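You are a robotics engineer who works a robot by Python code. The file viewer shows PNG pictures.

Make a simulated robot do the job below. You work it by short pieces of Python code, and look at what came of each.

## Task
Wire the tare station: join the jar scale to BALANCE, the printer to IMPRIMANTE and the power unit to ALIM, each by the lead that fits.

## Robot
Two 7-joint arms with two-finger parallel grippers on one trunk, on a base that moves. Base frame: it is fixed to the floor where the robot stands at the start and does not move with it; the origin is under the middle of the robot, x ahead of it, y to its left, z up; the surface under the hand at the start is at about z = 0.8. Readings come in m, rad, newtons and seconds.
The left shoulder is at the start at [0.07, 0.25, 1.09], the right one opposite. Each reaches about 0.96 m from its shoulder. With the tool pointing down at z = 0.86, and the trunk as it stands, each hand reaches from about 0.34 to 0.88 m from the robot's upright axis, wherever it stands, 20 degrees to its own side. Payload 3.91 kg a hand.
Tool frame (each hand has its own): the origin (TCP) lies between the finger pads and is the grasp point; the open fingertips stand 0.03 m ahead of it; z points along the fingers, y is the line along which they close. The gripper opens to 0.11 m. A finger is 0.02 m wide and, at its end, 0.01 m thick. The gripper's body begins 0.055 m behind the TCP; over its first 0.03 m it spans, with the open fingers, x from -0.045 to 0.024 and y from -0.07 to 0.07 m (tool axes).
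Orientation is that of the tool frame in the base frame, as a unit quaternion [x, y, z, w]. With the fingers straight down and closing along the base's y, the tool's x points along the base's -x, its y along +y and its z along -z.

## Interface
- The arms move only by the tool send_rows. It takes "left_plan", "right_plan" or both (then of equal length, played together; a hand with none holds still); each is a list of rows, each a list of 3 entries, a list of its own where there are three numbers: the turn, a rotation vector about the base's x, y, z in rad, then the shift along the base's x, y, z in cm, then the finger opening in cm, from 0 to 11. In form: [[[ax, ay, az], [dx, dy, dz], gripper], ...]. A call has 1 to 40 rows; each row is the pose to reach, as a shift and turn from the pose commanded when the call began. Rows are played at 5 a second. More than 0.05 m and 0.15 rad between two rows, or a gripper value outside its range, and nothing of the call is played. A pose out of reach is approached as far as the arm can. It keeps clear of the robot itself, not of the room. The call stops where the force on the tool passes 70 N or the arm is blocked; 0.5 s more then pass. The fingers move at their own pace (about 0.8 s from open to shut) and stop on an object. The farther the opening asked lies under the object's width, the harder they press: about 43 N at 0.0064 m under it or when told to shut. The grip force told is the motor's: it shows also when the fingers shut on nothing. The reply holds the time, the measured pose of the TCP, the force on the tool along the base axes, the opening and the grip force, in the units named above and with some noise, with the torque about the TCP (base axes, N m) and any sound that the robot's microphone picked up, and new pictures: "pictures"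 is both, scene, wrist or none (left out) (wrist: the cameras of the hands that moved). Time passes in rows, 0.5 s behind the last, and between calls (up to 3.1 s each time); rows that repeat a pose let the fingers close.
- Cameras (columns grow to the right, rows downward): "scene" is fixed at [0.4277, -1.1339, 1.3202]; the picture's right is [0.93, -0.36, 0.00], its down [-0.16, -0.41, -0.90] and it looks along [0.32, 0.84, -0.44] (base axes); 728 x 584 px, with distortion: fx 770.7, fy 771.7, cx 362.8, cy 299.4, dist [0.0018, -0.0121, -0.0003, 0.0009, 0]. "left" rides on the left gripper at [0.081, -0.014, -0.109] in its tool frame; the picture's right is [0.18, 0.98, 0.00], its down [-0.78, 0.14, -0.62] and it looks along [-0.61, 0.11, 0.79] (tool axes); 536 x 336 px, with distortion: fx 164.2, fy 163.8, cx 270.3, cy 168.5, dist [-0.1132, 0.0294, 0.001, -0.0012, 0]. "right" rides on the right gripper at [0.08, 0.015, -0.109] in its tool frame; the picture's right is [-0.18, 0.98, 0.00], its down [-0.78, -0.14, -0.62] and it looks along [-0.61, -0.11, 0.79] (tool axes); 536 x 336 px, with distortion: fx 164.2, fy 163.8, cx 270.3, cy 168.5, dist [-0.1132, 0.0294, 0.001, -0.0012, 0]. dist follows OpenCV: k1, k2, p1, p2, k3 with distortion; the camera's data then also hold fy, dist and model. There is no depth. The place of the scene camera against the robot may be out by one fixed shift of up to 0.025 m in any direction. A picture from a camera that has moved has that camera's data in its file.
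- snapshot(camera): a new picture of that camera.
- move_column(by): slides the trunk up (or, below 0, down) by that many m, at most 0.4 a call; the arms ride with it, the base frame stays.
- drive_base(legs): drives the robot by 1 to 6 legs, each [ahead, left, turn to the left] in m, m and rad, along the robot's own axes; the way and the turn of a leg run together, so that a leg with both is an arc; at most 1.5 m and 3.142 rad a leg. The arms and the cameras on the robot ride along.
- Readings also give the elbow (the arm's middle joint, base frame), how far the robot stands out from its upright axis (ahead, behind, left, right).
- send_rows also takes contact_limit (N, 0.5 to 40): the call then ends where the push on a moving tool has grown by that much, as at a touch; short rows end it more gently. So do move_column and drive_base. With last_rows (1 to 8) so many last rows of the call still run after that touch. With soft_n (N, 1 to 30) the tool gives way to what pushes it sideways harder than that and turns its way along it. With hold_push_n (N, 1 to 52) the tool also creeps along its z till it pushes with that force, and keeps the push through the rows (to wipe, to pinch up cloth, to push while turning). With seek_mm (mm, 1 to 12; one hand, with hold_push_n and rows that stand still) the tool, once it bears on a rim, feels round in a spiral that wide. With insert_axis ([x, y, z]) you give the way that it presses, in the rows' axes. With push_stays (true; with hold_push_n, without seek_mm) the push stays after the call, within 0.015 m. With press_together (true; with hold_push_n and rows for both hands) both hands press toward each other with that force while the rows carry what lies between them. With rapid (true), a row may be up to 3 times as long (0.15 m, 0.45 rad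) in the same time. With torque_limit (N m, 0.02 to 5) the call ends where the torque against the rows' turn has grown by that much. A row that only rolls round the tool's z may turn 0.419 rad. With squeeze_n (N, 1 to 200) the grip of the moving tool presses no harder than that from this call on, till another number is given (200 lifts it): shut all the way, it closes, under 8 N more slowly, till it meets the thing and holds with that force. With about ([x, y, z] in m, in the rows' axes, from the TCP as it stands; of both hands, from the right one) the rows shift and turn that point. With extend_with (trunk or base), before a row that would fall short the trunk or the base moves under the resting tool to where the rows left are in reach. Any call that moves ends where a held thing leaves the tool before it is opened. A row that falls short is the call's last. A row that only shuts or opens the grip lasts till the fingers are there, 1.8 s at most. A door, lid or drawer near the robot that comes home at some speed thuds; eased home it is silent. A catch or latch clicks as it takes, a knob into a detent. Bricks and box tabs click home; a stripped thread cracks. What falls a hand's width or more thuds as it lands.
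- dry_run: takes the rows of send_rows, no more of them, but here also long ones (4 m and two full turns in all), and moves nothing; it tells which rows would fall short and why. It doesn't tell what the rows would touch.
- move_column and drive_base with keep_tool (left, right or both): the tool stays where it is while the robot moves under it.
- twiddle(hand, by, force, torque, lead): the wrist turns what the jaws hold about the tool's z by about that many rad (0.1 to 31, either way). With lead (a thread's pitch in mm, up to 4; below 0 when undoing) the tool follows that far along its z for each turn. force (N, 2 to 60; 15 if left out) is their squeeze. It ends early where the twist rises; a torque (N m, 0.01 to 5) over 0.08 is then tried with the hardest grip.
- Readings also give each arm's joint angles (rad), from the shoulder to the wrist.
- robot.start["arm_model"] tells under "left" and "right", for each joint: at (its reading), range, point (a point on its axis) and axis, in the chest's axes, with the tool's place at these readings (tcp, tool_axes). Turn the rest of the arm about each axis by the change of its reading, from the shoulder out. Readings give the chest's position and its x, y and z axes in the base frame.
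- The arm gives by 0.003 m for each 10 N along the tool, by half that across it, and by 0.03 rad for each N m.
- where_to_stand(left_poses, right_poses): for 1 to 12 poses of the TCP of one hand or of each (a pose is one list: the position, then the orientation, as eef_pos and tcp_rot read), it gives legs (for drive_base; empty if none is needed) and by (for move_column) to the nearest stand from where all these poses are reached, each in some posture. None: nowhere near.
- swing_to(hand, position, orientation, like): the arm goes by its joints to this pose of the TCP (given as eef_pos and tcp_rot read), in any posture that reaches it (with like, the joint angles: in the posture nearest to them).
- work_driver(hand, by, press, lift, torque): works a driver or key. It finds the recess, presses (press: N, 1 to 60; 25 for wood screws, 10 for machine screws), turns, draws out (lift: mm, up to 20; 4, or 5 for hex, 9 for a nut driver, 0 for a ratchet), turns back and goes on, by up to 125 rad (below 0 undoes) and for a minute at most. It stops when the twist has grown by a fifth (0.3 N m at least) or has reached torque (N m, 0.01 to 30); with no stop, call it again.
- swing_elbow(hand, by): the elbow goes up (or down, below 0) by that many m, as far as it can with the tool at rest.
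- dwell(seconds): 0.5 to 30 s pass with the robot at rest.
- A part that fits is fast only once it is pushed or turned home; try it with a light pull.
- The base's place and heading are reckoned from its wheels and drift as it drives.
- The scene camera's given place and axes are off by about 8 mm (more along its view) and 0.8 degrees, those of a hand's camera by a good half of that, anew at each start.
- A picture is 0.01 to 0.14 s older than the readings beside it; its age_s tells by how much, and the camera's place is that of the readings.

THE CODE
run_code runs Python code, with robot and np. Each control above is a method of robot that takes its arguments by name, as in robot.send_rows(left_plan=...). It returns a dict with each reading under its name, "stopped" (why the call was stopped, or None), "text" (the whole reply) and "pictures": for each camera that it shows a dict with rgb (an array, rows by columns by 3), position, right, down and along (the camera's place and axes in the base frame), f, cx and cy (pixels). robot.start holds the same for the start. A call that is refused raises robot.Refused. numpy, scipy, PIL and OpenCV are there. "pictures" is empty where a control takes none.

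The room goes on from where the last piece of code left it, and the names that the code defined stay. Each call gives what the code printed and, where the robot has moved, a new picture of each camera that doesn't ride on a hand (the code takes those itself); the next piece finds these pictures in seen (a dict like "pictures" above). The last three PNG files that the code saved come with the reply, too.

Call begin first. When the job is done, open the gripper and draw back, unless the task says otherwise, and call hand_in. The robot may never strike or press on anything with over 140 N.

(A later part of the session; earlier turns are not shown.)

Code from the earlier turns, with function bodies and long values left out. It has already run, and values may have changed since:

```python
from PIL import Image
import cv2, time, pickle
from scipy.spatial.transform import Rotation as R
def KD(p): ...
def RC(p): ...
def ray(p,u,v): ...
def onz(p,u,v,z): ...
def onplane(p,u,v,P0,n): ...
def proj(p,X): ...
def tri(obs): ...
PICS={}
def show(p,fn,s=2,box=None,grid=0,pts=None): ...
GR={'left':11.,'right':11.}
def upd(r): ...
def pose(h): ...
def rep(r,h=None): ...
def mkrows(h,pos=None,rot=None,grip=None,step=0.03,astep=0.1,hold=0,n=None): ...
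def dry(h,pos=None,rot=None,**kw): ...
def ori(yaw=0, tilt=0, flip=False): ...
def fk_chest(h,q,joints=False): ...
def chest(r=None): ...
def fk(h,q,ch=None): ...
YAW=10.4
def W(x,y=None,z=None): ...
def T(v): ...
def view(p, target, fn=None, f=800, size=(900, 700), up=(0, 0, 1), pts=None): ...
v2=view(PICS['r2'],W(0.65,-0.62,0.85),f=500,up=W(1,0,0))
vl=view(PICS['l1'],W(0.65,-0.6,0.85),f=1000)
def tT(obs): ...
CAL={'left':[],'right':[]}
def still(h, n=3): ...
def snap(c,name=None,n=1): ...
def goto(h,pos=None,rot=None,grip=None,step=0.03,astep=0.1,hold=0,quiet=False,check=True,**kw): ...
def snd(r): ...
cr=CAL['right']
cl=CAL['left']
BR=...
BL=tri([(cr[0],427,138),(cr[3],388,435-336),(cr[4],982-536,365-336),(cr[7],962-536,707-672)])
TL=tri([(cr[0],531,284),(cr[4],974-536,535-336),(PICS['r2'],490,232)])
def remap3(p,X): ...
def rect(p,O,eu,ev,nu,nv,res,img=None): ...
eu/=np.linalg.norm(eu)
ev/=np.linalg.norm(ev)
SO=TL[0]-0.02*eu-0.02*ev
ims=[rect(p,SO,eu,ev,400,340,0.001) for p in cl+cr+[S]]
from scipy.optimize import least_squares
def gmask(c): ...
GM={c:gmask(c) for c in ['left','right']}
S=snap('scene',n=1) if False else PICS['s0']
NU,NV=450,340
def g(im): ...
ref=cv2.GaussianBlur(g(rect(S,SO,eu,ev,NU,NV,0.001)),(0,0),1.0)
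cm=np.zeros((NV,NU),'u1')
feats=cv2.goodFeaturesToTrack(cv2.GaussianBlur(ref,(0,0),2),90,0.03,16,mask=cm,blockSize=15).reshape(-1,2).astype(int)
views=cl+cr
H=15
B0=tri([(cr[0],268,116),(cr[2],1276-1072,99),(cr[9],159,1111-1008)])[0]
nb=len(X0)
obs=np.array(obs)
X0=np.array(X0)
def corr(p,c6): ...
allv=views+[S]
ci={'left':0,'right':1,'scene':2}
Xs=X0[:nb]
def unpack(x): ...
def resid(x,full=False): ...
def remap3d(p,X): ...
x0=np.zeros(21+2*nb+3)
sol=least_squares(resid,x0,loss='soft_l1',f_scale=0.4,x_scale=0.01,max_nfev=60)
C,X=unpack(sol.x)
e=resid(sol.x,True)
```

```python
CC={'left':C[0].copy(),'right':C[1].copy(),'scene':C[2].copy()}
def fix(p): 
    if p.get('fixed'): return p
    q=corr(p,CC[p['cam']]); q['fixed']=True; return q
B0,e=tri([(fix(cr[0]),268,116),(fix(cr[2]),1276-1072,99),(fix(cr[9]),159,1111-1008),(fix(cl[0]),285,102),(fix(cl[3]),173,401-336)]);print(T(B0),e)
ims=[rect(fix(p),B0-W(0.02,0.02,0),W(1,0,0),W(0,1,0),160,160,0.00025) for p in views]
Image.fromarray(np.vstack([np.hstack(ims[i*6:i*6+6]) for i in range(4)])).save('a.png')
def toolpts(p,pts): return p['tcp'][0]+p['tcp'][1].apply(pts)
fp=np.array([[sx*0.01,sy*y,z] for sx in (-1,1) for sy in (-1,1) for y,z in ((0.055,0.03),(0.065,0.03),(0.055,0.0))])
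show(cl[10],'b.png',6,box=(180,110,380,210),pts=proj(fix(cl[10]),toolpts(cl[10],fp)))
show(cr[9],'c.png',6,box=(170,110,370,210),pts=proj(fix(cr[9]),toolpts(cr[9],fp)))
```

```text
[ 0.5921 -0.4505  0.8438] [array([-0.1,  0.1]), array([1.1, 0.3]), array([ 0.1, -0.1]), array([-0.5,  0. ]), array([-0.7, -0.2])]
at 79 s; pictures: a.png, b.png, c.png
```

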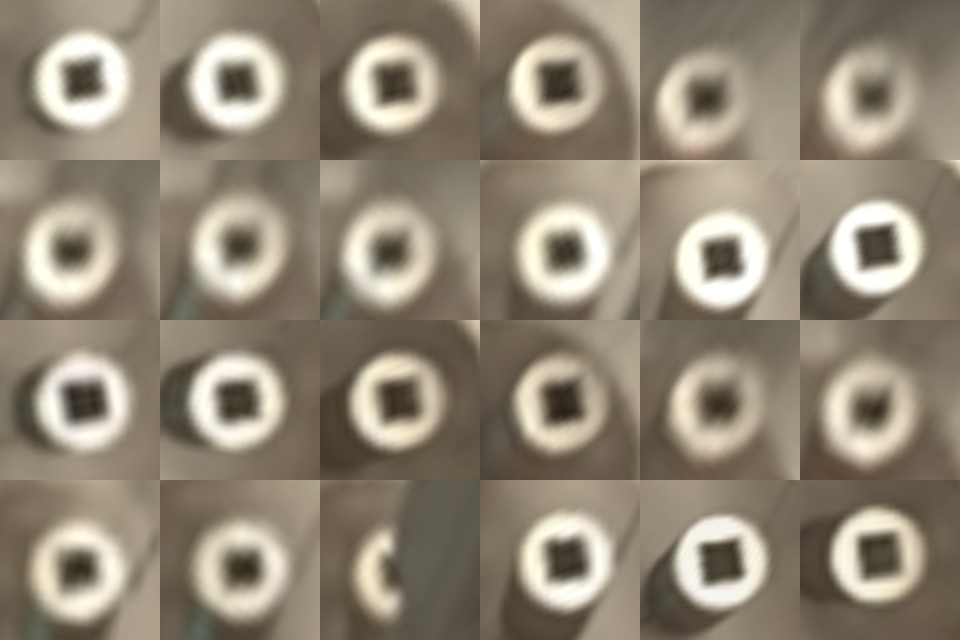

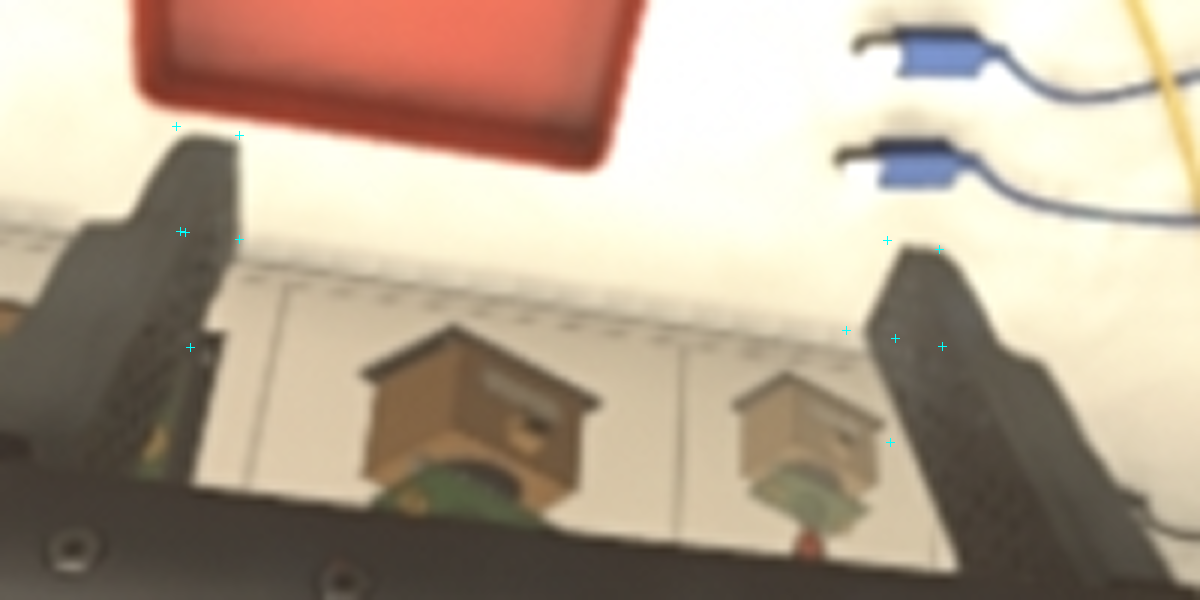

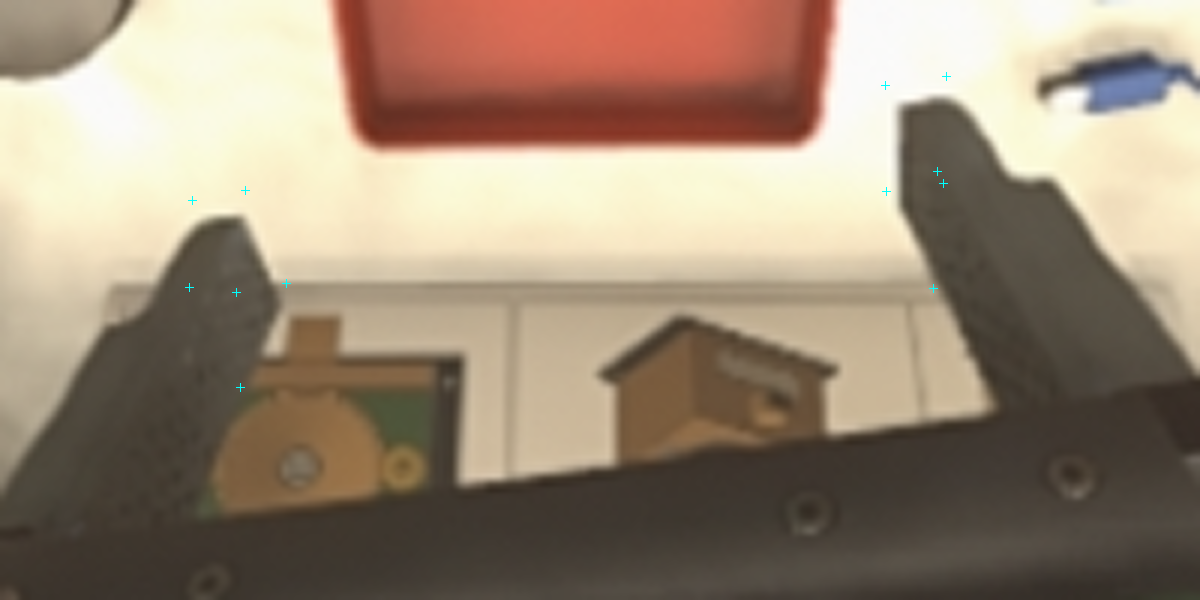

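```python
obs=obs[obs[:,1]!=nb]; add=[]
for vi,p in enumerate(views):
    if vi==20: continue
    q=fix(p); im=g(rect(q,B0-W(0.025,0.025,0),W(1,0,0),W(0,1,0),200,200,0.00025))
    yy,xx=np.mgrid[-55:56,-55:56];rr=np.hypot(xx,yy);t=cv2.GaussianBlur(np.where(rr<20,0,np.where(rr<47,1.,0.4)).astype('f4'),(0,0),5)
    res=cv2.matchTemplate(im,t,cv2.TM_CCOEFF_NORMED);j,i=np.unravel_index(res.argmax(),res.shape)
    if res[j,i]>0.6: add+= [(vi,nb,*proj(q,B0-W(0.025,0.025,0)+W(i+55,j+55,0)*0.00025)[0])]*4
obs=np.vstack([obs,add]); print(len(add)/4)
FO={'left':(cl[10],np.array([(238,139),(240,247),(902,244),(865,330)])/6-.5+[180,110]),'right':(cr[9],np.array([(244,215),(280,298),(900,102),(900,205)])/6-.5+[170,110])}
fp4=np.array([[.01,-.055,.03],[-.01,-.055,.03],[.01,.055,.03],[-.01,.055,.03]])
def resid2(x,wf):
    C,_=unpack(x); ex=[]
    for c in FO:
        p,uv=FO[c]; ex.append((proj(corr(p,C[ci[c]]),toolpts(p,fp4))-uv).ravel()*wf)
    return np.r_[resid(x),np.concatenate(ex)]
for wf in (0.01,1.0):
    sol=least_squares(resid2,x0,args=(wf,),loss='soft_l1',f_scale=0.6,x_scale=0.01,max_nfev=60)
    C,X=unpack(sol.x); print(C); e=resid(sol.x,True); print('cost',sol.cost,'med',np.median(np.hypot(*e.T)),'burr',T(X[-1]),np.median(np.hypot(*e[obs[:,1]==nb].T)))
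    print(np.round(resid2(sol.x,1)[-16:],1))
```

```text
23.0
[[-0.004  -0.0017 -0.0073 -0.0058  0.0004  0.0015]
 [ 0.0054  0.0043 -0.0089 -0.0061  0.0086  0.001 ]
 [ 0.0072 -0.0137 -0.0145  0.0031 -0.0028  0.007 ]]
cost 91.71108933978091 med 0.37482878087070515 burr [ 0.5927 -0.4508  0.8407] 0.541155828816465
[-0.  -0.2 -0.3 -0.8 -2.8 -0.3 -3.5  0.4  0.  -3.1  0.9 -1.5 -2.7 -1.9 -2.5 -1.5]
[[-0.0045 -0.0022 -0.0069 -0.006   0.0011  0.0022]
 [ 0.0049  0.0035 -0.0084 -0.007   0.0094  0.0023]
 [ 0.0068 -0.0129 -0.0145  0.0035 -0.0026  0.0073]]
cost 100.41771154665089 med 0.3772177569251566 burr [ 0.5925 -0.4507  0.8403] 0.5215344580197095
[ 0.1  0.2 -0.2 -0.4 -2.4  0.1 -3.1  0.8  0.2 -2.5  1.1 -0.9 -2.2 -1.4 -2.  -1. ]
at 79 s; pictures: none, as the robot has not moved
```

```python
CC={'left':C[0].copy(),'right':C[1].copy(),'scene':C[2].copy()}
for k,p in PICS.items():
    if 'cam' not in p: p['cam']={'s':'scene','l':'left','r':'right'}[k[0]]
_snap=snap
def snap(c,name=None,n=2):
    p=_snap(c,None,n)
    if c!='scene': p['tcp']=pose(c)
    p=fix(p)
    if name: PICS[name]=p
    return p
def v2raw(q,p,u,v):
    o,d=ray(q,u,v); return proj(p,o+d)[0]
F={k:fix(p) for k,p in PICS.items()}
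v3=view(PICS['r3'],W(0.7,-0.64,0.85),f=500,up=W(1,0,0)); vl2=view(PICS['l2'],W(0.7,-0.6,0.83),f=700)
def ob(n,u,v):
    if n=='s': return (F['s0'],u,v)
    q,k={'v2':(v2,'r2'),'vl':(vl,'l1'),'v3':(v3,'r3'),'vl2':(vl2,'l2')}[n]
    return (F[k],*v2raw(q,PICS[k],u,v))
PT={
'pr top FL':[('s',223,381),('v2',378,625),('vl',722,436),('vl2',826,488)],
'pr top BL':[('v2',378,367),('vl',474,372),('v3',292,455),('vl2',514,347)],
'pr top BR':[('s',416,386),('v2',543,377),('vl',528,247),('v3',503,450)],
'pr top FR':[('s',279,441),('v2',565,610),('vl2',890,343)],
'pr bot FL':[('s',233,478),('v2',346,605),('vl',686,536),('vl2',754,625)],
'ps top BL':[('s',475,340),('v2',388,212),('vl',254,335),('v3',346,260),('vl2',317,296)],
'ps top BR':[('s',521,369),('v2',479,221),('vl',310,260),('v3',453,261),('vl2',404,249)],
'ps top FL':[('vl',440,394),('v3',328,430),('vl2',476,382)],
'ps bot FL':[('vl',441,452),('v3',338,448),('vl2',474,461)],
'st top FL':[('s',442,419),('vl',495,270),('v3',497,425)],
'st top FR':[('s',612,555),('v2',724,394),('vl',584,110),('v3',820,427),('vl2',716,173)],
'st top BL':[('vl',322,219),('v3',493,255),('vl2',422,219)],
'sc top FL':[('s',505,331),('vl',232,291),('v3',373,222),('vl2',304,249)],
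'sc top BL':[('s',597,301),('vl',54,240)],
'sc top FR':[('vl',340,143),('vl2',474,160)],
'sc top BR':[('s',718,361),('vl2',346,122)],
}
for k,o in PT.items():
    X,e=tri([ob(*a) for a in o]); print(k,T(X),np.array(e).ravel())
show(F['s0'],'a.png',5,box=(430,400,640,584),grid=20)
show(F['s0'],'b.png',5,box=(200,360,340,560),grid=20)
```

```text
pr top FL [ 0.4449 -0.5474  0.9216] [-1.2 -0.  -0.4  0.5  0.  -0.5  0.8  0.4]
pr top BL [ 0.6014 -0.5367  0.9236] [-0.   0.4 -0.3 -0.4 -0.3 -0.8  0.9  0.1]
pr top BR [ 0.6088 -0.6624  0.9223] [ 1.2 -0.3  1.  -0.9 -1.2 -0.7  0.   0.9]
pr top FR [ 0.4497 -0.67    0.9207] [-0.8 -0.2 -0.7  0.1  0.5 -0.2]
pr bot FL [ 0.4463 -0.5498  0.8006] [ 0.5 -1.6 -2.  -1.2 -0.1 -0.4  2.  -0.7]
ps top BL [ 0.7772 -0.5469  0.8725] [-1.7 -0.1 -0.4  0.1  0.2 -0.3 -1.   0.3  0.9  0.3]
ps top BR [ 0.778 -0.634  0.874] [ 0.  -0.1 -0.5 -2.9 -0.4  0.2 -0.2  0.5  1.6  1.5]
ps top FL [ 0.6306 -0.5457  0.8761] [ 0.1 -0.1 -0.1 -0.2  0.1  0.3]
ps bot FL [ 0.6302 -0.5422  0.8116] [ 0.4  0.1 -0.6 -1.4  0.8  1. ]
st top FL [ 0.6369 -0.6681  0.8775] [-0.6 -1.9  1.2 -0.4 -1.5  0.9]
st top FR [ 0.6375 -0.8994  0.8768] [ 0.2 -0.4 -0.1 -0.5 -3.2 -1.   0.1  0.1  0.7 -0.2]
st top BL [ 0.7812 -0.6669  0.8816] [ 0.6 -0.9 -0.2  1.   0.1  0.4]
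sc top FL [ 0.8071 -0.5683  0.887 ] [-1.3 -0.5  0.3  0.1 -0.7  0.8 -0.2 -0.4]
sc top BL [ 0.9684 -0.5687  0.8845] [-1.   1.1 -0.2  0.4]
sc top FR [ 0.8135 -0.7678  0.8833] [-1.8 -0.6  1.2 -0.4]
sc top BR [ 0.9637 -0.7579  0.887 ] [-0.3  0.8  0.1  0.2]
at 79 s; pictures: a.png, b.png
```

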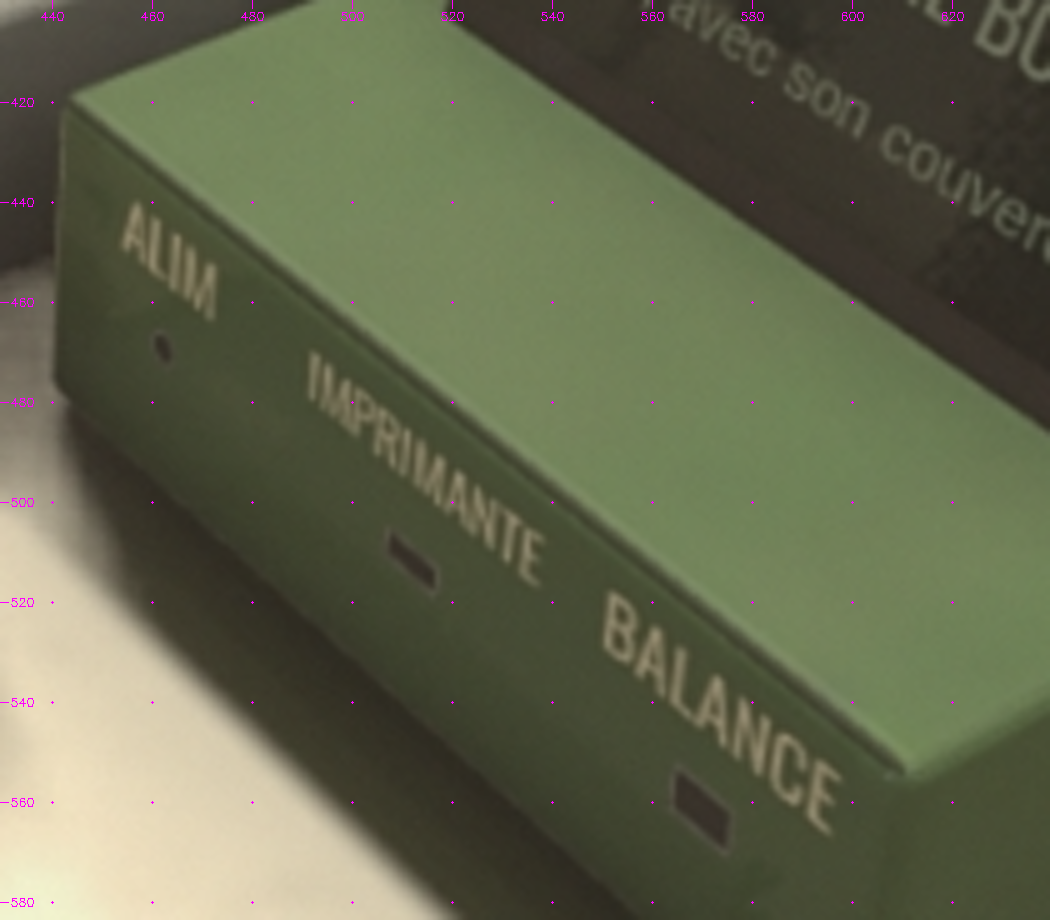

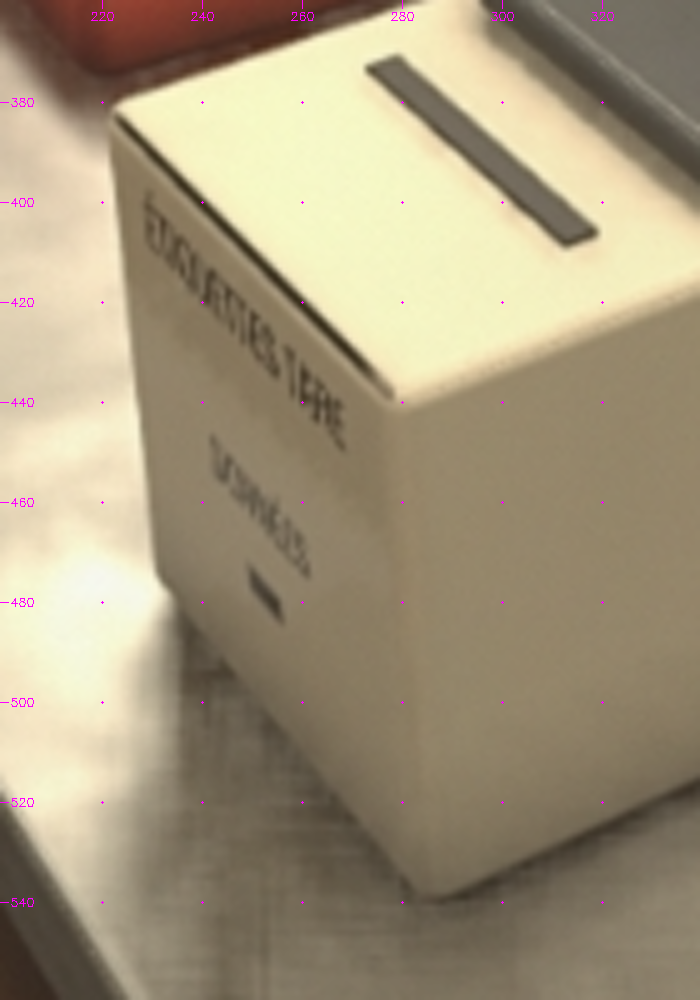

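```python
goto('right',W(0.64,-0.57,1.04),ori(YAW,0))
goto('right',W(0.70,-0.59,0.93),ori(YAW,0),grip=10.5,hold=2)
p=snap('right','r4'); 
view(p,W(0.70,-0.59,0.87),'a.png',f=600,up=W(1,0,0),pts=W([[0.63,-0.546,0.875],[0.63,-0.633,0.875],[0.778,-0.547,0.875],[0.778,-0.634,0.875],[0.637,-0.668,0.878]]))
```

```text
right T [ 0.6397 -0.5702  1.0447] err 0.0047 0.004 F(T) [-0.9  0.2 -0.8] Tq [0.02 0.02 0.  ] w 0.11 gf 0.2 j [ 1.51  0.46 -1.49  1.41 -1.64  1.61 -2.19]
right T [ 0.7005 -0.5898  0.9266] err 0.0034 0.003 F(T) [-0.3  0.6 -0.8] Tq [-0.02  0.01  0.  ] w 0.1049 gf 0.0 j [ 1.37  0.36 -1.54  1.1  -1.72  1.45 -2.4 ]
at 82 s; pictures: scene, a.png
```

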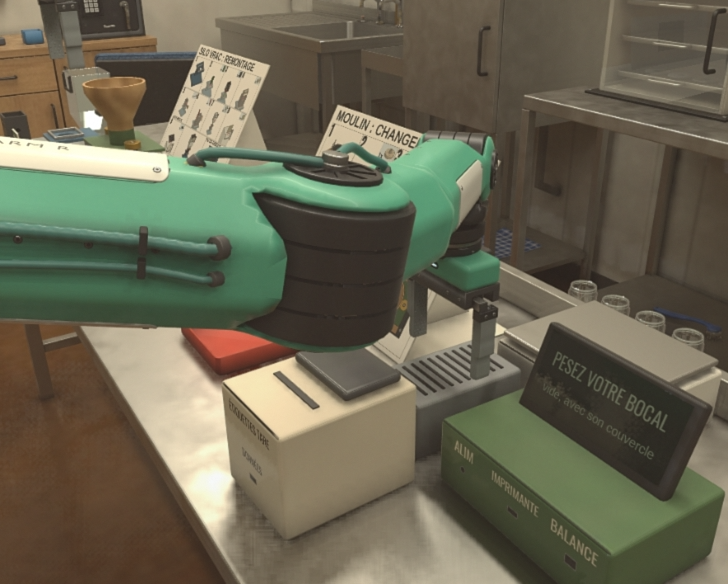

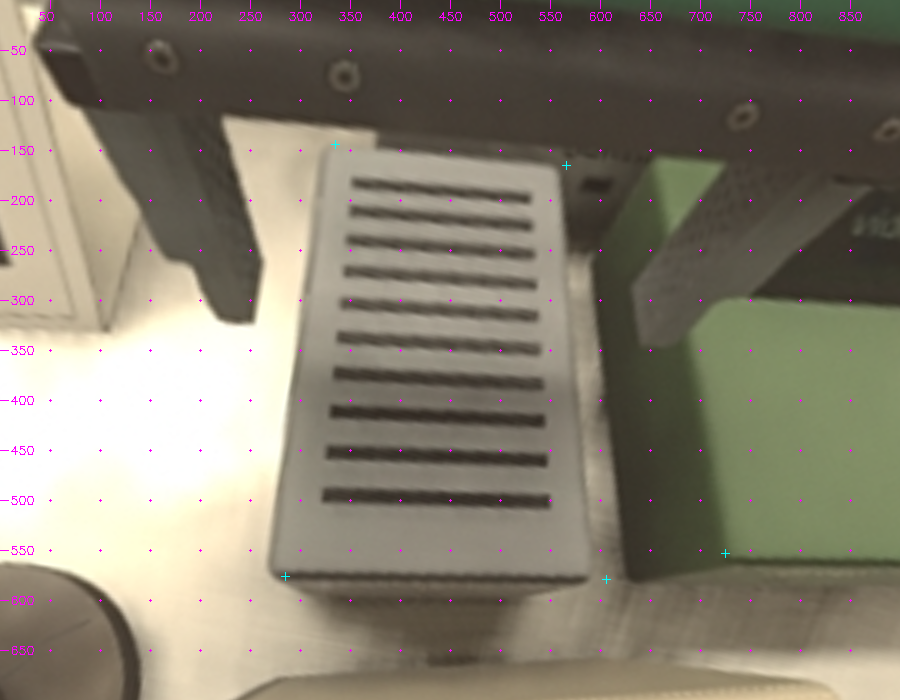

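```python
r=goto('right',W(0.704,-0.586,0.870),ori(YAW,0),contact_limit=8,hold=1)
if not r['stopped']:
    r=goto('right',grip=0,hold=3)
    p0=pose('right')[0]
    r=goto('right',p0+[0,0,0.008],step=0.002,contact_limit=20,hold=3)
    print(r['text'])
    p=snap('right','r5'); view(p,W(0.70,-0.59,0.87),'a.png',f=400,up=W(1,0,0))
```

```text
right T [ 0.7034 -0.5868  0.8714] err 0.0017 0.008 F(T) [ 1.3  0.3 -0.5] Tq [-0.02  0.01  0.01] w 0.1049 gf 0.1 j [ 1.3   0.31 -1.56  0.99 -1.74  1.37 -2.44]
right T [ 0.704  -0.5877  0.8695] err 0.0000 0.000 F(T) [-0.4 -5.5 -0.5] Tq [0.26 0.21 0.13] w 0.0901 gf 42.7 j [ 1.3   0.31 -1.57  1.   -1.75  1.37 -2.44]
right T [ 0.7038 -0.586   0.8737] err 0.0042 0.000 F(T) [ -0.5  -0.3 -16. ] Tq [-0.01 -0.02 -0.03] w 0.0901 gf 43.1 j [ 1.31  0.32 -1.56  1.01 -1.74  1.38 -2.43]
time_s: 88.0
left_eef_pos: [0.4481, 0.0631, 1.2005]
left_tcp_rot: [-0.091, 0.996, -0.003, 0.002]
left_wrist_force: [-0.2, -0.9, 0.6]
left_mean force: [-0.22, 0.25, -0.23]
left_wrist_torque: [0.02, -0.01, 0.02]
left_width: 0.11
left_gripper_force: 0.1
left_joint angles: [2.377, 1.285, -2.098, 1.936, -1.283, 1.721, -2.525]
left_elbow: [0.1018, 0.1968, 1.3306]
right_eef_pos: [0.798, -0.4493, 0.8737]
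right_tcp_rot: [-0.088, 0.996, -0.002, -0.001]
right_wrist_force: [-0.4, -0.4, -16.0]
right_mean force: [-0.04, 0.43, -15.41]
right_wrist_torque: [-0.01, -0.02, -0.03]
right_width: 0.0901
right_gripper_force: 43.1
right_joint angles: [1.309, 0.318, -1.564, 1.009, -1.745, 1.375, -2.429]
right_elbow: [0.5497, -0.7204, 1.1437]
right joints allow a turn about the tool's z of: [5.585, -0.524]
trunk travel left (down, up): [-0.678, 0.262]
robot x, y, heading: [0.0503, -0.4482, 0.185]
stands out: [0.792, 0.29, 0.708, 0.428]
chest position: [0.0562, -0.4478, 1.243]
chest axes: [[0.9835, 0.1807, -0.0057], [-0.1807, 0.9835, -0.001], [0.0055, 0.002, 1.0]]
at 88 s; pictures: scene, a.png
```

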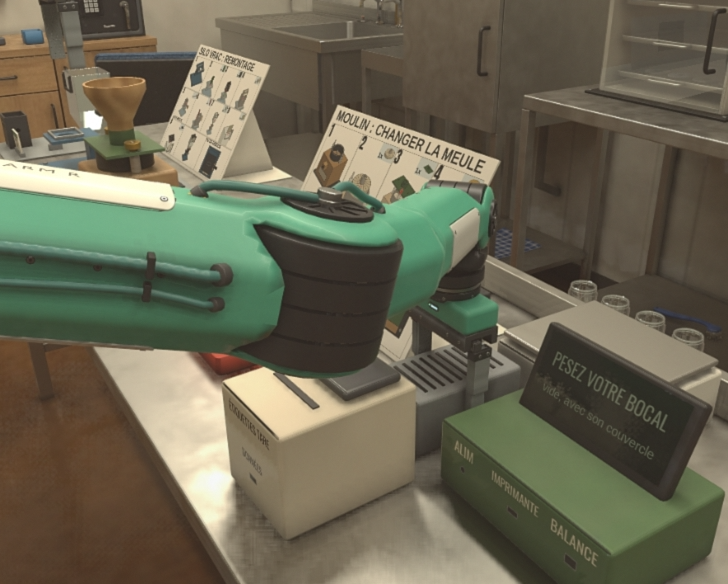

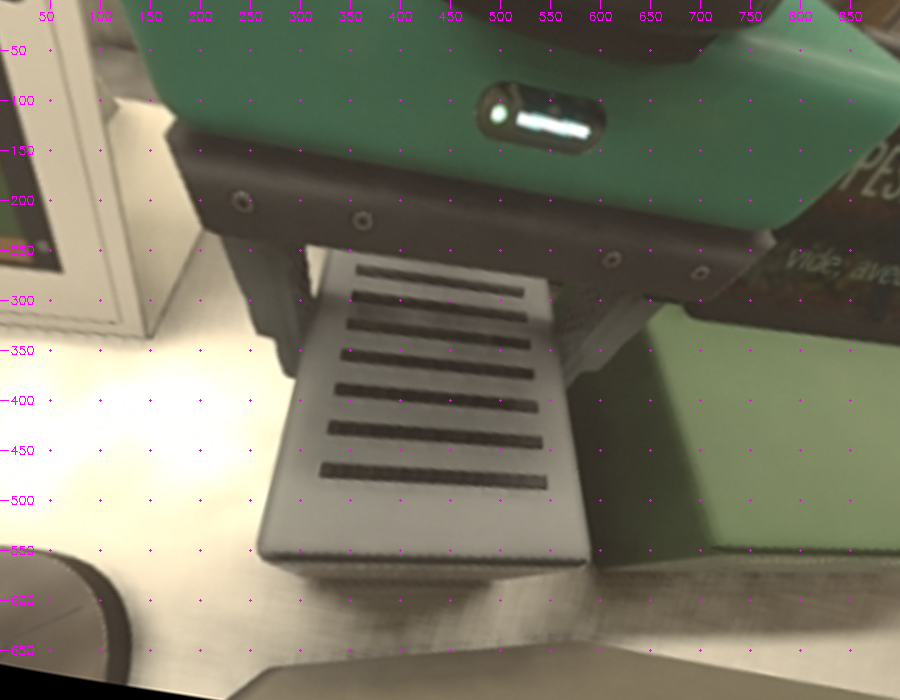

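```python
def rel(h,d,n=None,grip=None,hold=2,rv=(0,0,0),step=0.004,frameT=True,**kw):
    # shift relative to the commanded pose (T frame)
    d=W(d) if frameT else np.array(d,float); rv=W(rv) if frameT else np.array(rv,float)
    if n is None: n=int(max(1,np.ceil(np.linalg.norm(d)/step),np.ceil(np.linalg.norm(rv)/0.05)))
    if grip is not None: GR[h]=grip
    rows=[[list(map(float,rv*k/n)),list(map(float,d*100*k/n)),float(GR[h])] for k in range(1,n+1)]; rows+=[rows[-1]]*hold
    r=upd(robot.send_rows(**{h+'_plan':rows},**kw)); brief(r,h); return r
def brief(r,h):
    f=r.get(h+'_mean force',r[h+'_wrist_force'])
    print(h,'T',T(r[h+'_eef_pos']),'F(T)',np.round(T(f),1),'Tq',np.round(T(r[h+'_wrist_torque']),2),'w',r[h+'_width'],'gf',r[h+'_gripper_force'],'j',np.round(r[h+'_joint angles'],2))
    if r['stopped']: print('STOPPED',r['stopped'])
    snd(r)
r=rel('right',[0,0,0.008],step=0.002,hold=3,contact_limit=8)
s=snap('scene'); show(s,'a.png',4,box=(380,300,560,480))
show(F['s0'],'b.png',4,box=(380,300,560,480))
```

```text
right T [ 0.7027 -0.5873  0.8869] F(T) [ -0.3  -0.2 -15.6] Tq [-0.02  0.01  0.01] w 0.0901 gf 43.1 j [ 1.32  0.33 -1.56  1.04 -1.74  1.4  -2.42]
at 90 s; pictures: scene, a.png, b.png
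```

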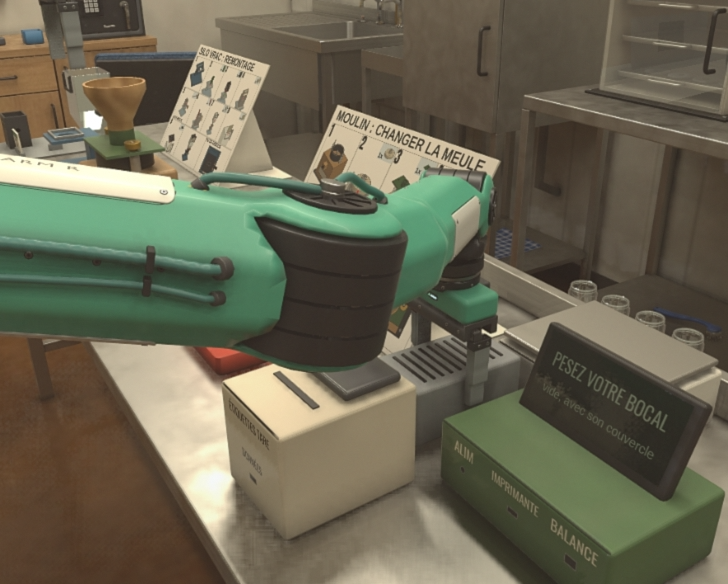

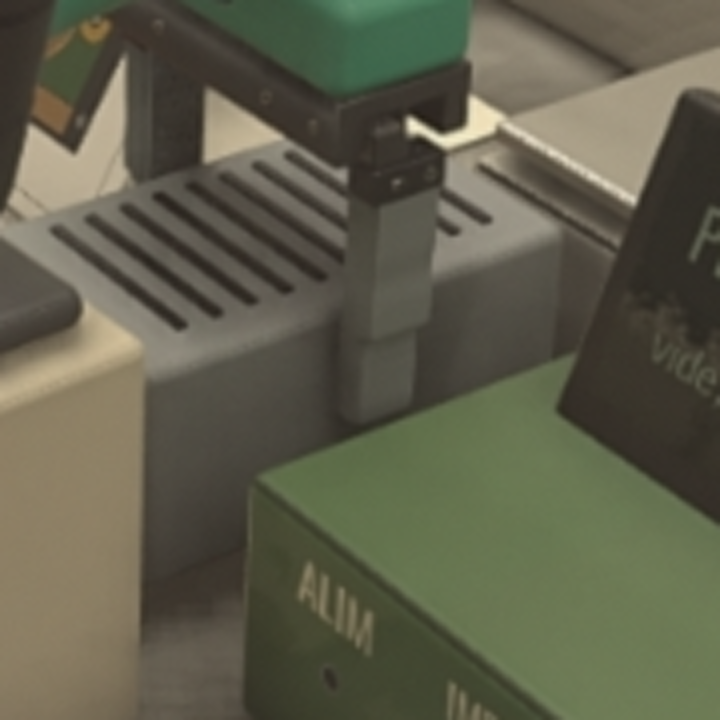

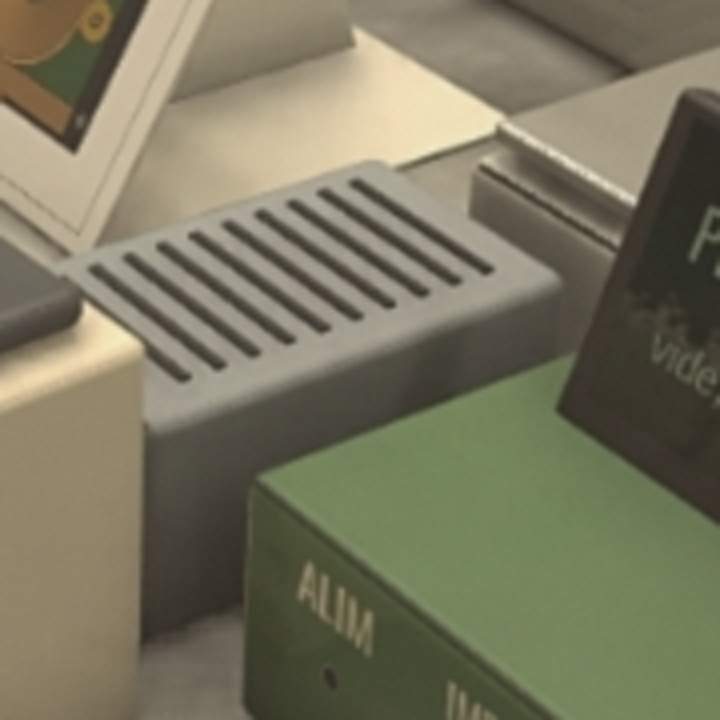

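```python
def top(p,x0,x1,y0,y1,z,res=0.001,fn=None,grid=0.05,pts=None):
    # top-down map in T frame: up=+x, right=-y
    nu=int(round((y1-y0)/res));nv=int(round((x1-x0)/res))
    im=rect(p,W(x1,y1,z),W(0,-1,0),W(-1,0,0),nu,nv,res); im=np.ascontiguousarray(im)
    if grid:
        for x in np.arange(np.ceil(x0/grid)*grid,x1,grid):
            v=int(round((x1-x)/res)); cv2.putText(im,'%.3g'%x,(2,v+4),0,0.4,(255,0,255),1)
            for y in np.arange(np.ceil(y0/grid)*grid,y1,grid): cv2.circle(im,(int(round((y1-y)/res)),v),1,(255,0,255),-1)
        for y in np.arange(np.ceil(y0/grid)*grid,y1,grid): cv2.putText(im,'%.3g'%round(y,4),(int(round((y1-y)/res))-18,12),0,0.4,(255,0,255),1)
    if pts is not None:
        for q in pts: cv2.drawMarker(im,(int(round((y1-q[1])/res)),int(round((x1-q[0])/res))),(0,200,255),cv2.MARKER_CROSS,9,1)
    if fn: Image.fromarray(im).save(fn)
    return im
top(F['r2'],0.3,1.05,-1.0,0.3,0.8,fn='a.png')
top(F['l1'],0.3,1.05,-1.0,0.3,0.8,fn='b.png')
top(F['s0'],0.3,1.05,-1.0,0.3,0.8,fn='c.png')
print('leg',T(onz(F['s0'],45,397,0)))
```

```text
leg [0.4297 1.112  0.    ]
at 90 s; pictures: a.png, b.png, c.png
```

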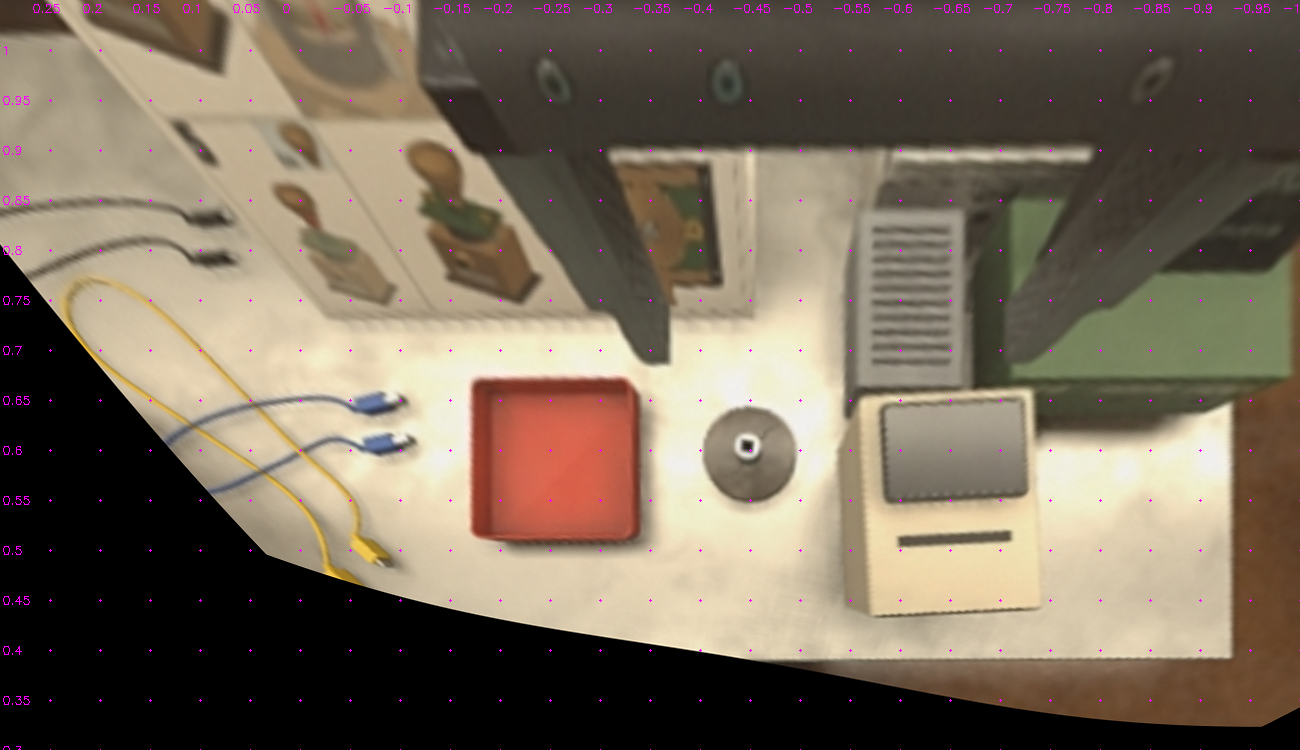

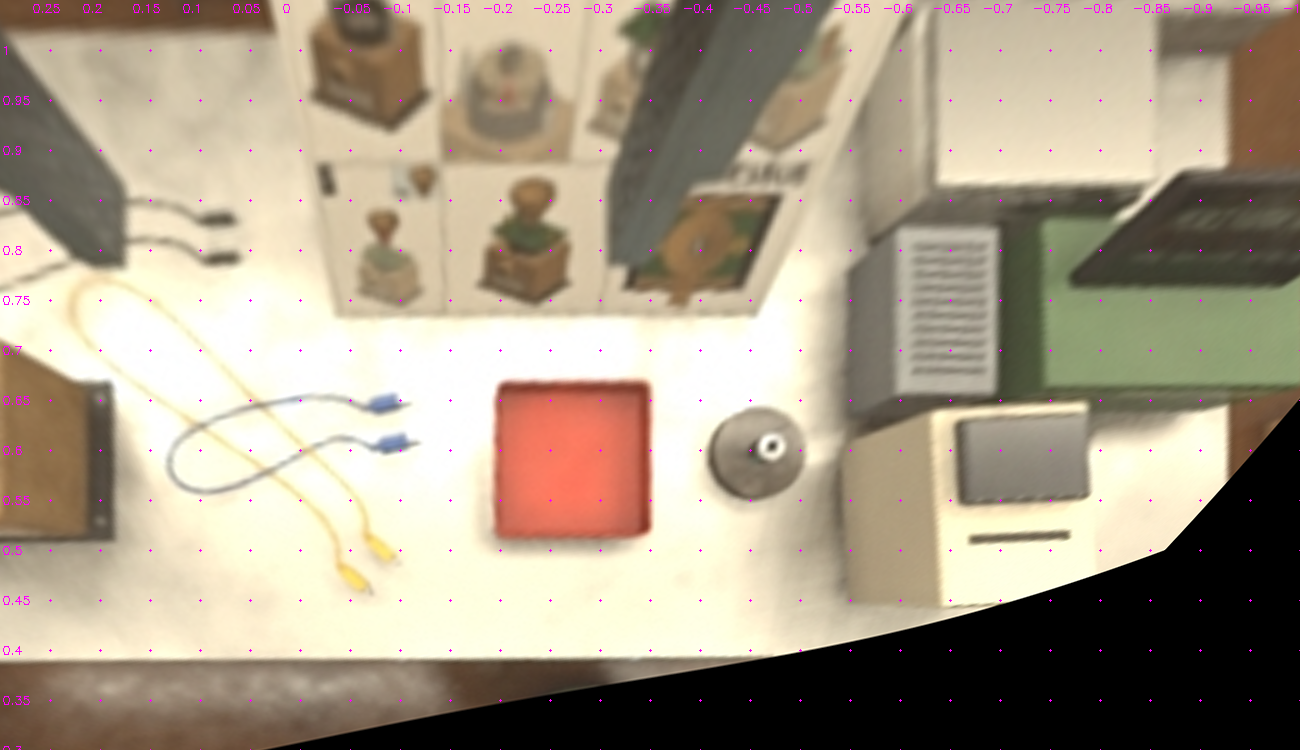

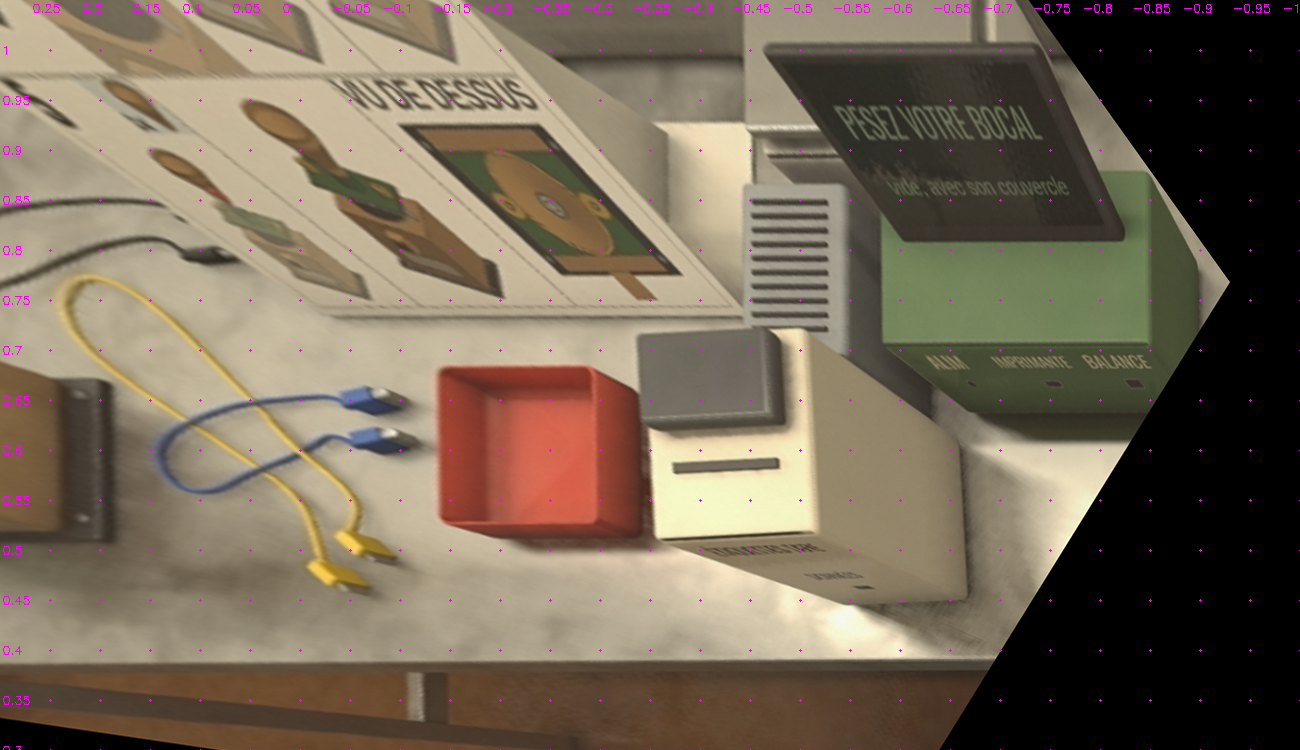

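```python
PSU0=dict(tcp=W(0.704,-0.587,0.870),rot=ori(YAW,0))
r=goto('right',W(0.704,-0.586,1.03),step=0.012)
r=goto('right',W(0.468,-0.405,1.03),ori(YAW-30,0),step=0.015,astep=0.05)
r=goto('right',W(0.468,-0.405,0.905),ori(YAW-30,0),step=0.012,hold=2)
p=snap('right'); show(p,'a.png',2)
s=snap('scene','s1')
```

```text
right T [ 0.7063 -0.5848  1.0296] err 0.0026 0.000 F(T) [  0.5   0.8 -16.3] Tq [-0.03  0.04 -0.02] w 0.0901 gf 43.1 j [ 1.5   0.37 -1.5   1.13 -1.65  1.59 -2.38]
right T [ 0.4655 -0.4048  1.0324] err 0.0035 0.011 F(T) [  0.1  -0.  -15.9] Tq [0.02 0.01 0.01] w 0.0901 gf 42.7 j [ 1.46  0.24 -1.5   1.78 -1.67  1.63 -1.09]
right T [ 0.4689 -0.4057  0.9037] err 0.0017 0.005 F(T) [ -0.1   0.5 -15.8] Tq [ 0.02 -0.   -0.01] w 0.0901 gf 42.8 j [ 1.3   0.23 -1.64  1.7  -1.85  1.47 -1.12]
at 100 s; pictures: scene, a.png
```

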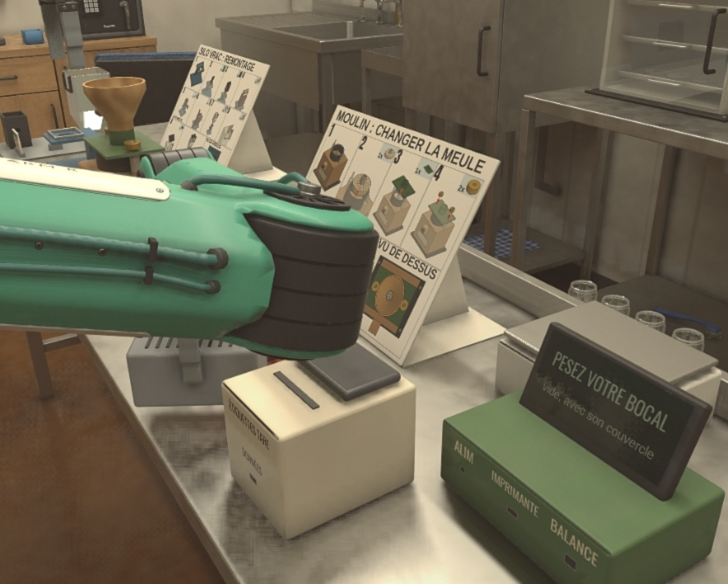

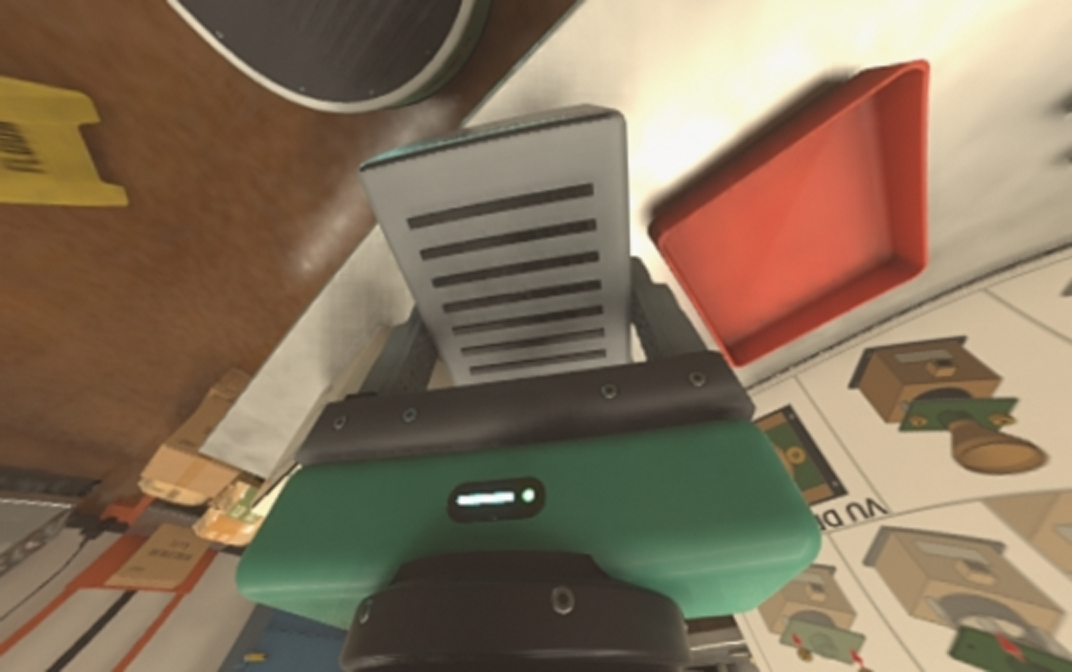

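```python
r=rel('right',[0,0,-0.028],step=0.005,hold=1,contact_limit=8)
r=rel('right',[0,0,-0.014],step=0.001,hold=2,contact_limit=9)
r=upd(robot.dwell(seconds=0.5)); brief(r,'right'); print(T(r['right_elbow']))
```

```text
right T [ 0.468  -0.4062  0.8763] F(T) [ -0.6  -1.  -16. ] Tq [0.01 0.01 0.  ] w 0.0901 gf 43.3 j [ 1.26  0.22 -1.67  1.67 -1.89  1.44 -1.12]
right T [ 0.4675 -0.4059  0.8699] F(T) [  0.2   0.8 -15.3] Tq [-0.01 -0.02  0.02] w 0.0901 gf 42.8 j [ 1.26  0.22 -1.67  1.67 -1.89  1.44 -1.13]
STOPPED stopped in row 10 (right hand): the force on the tool changed by as much as was asked; the commanded pose now lies on the row's line, as far along as the tool got
right T [ 0.4679 -0.4059  0.8699] F(T) [ -0.1   0.2 -14.9] Tq [-0.02  0.05 -0.06] w 0.0901 gf 42.6 j [ 1.26  0.22 -1.67  1.67 -1.9   1.44 -1.13]
[ 0.4132 -0.7705  1.1204]
at 105 s; pictures: scene
```

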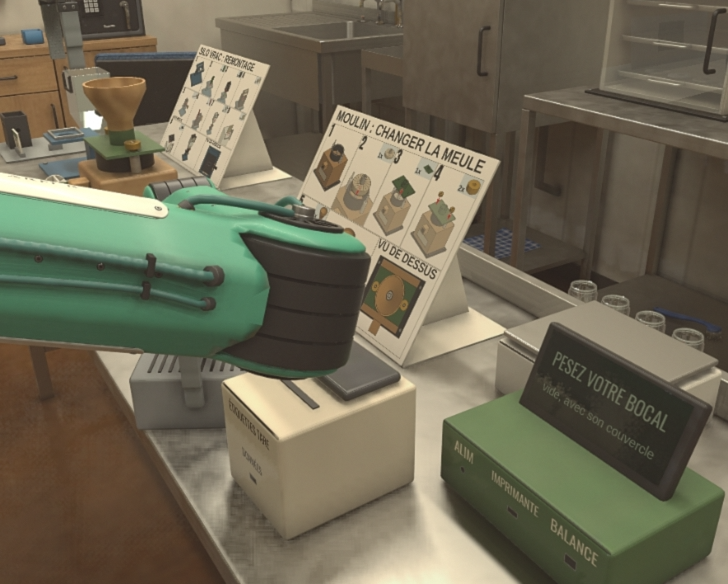

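```python
r=rel('right',[0,0,-0.003],step=0.001,hold=3)
r=rel('right',[0,0,0],grip=11,hold=3)
PSU1=dict(tcp=pose('right')[0],rot=pose('right')[1])
r=goto('right',W(0.468,-0.405,1.04),step=0.015)
r=upd(robot.swing_elbow(hand='right',by=0.15)); brief(r,'right'); print(T(r['right_elbow']))
r=goto('right',W(0.68,-0.59,1.03),ori(YAW-10,15))
r=goto('right',W(0.735,-0.595,0.945),ori(YAW-10,15),contact_limit=10,hold=2)
p=snap('right','r6',n=4); show(p,'a.png',2); view(p,W(0.808,-0.65,0.84),'b.png',f=1200)
print(T(p['position']))
```

```text
right T [ 0.4679 -0.4061  0.8706] F(T) [ 0.8 -2.  -7.6] Tq [-0.07 -0.43 -0.07] w 0.0901 gf 43.6 j [ 1.26  0.22 -1.67  1.66 -1.89  1.44 -1.13]
right T [ 0.4691 -0.4067  0.8702] F(T) [-0.1 -0.2 -1.4] Tq [-0.03 -0.01 -0.02] w 0.1097 gf 0.0 j [ 1.26  0.22 -1.67  1.66 -1.89  1.44 -1.13]
right T [ 0.4677 -0.4032  1.0377] err 0.0030 0.000 F(T) [0.4 0.5 1.6] Tq [ 0.03 -0.01  0.02] w 0.1097 gf 0.0 j [ 1.48  0.23 -1.5   1.77 -1.65  1.64 -1.08]
right T [ 0.4678 -0.4041  1.0369] F(T) [-0.4 -0.6  0.6] Tq [ 0.03 -0.02  0.01] w 0.1097 gf 0.1 j [ 1.87  0.17 -1.93  1.77 -1.33  1.22 -1.11]
[ 0.4194 -0.7518  1.3526]
right T [ 0.6785 -0.5911  1.0298] err 0.0018 0.007 F(T) [1.2 0.3 0.1] Tq [-0.04  0.02 -0.03] w 0.1097 gf 0.0 j [ 1.82  0.44 -2.04  1.46 -1.55  1.13 -1.95]
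right T [ 0.7377 -0.5942  0.946 ] err 0.0029 0.003 F(T) [ 0.  -0.4 -0.2] Tq [ 0.01 -0.    0.02] w 0.1097 gf 0.1 j [ 1.64  0.33 -2.04  1.16 -1.56  1.05 -2.09]
[ 0.6323 -0.5554  1.0387]
at 120 s; pictures: scene, a.png, b.png
```

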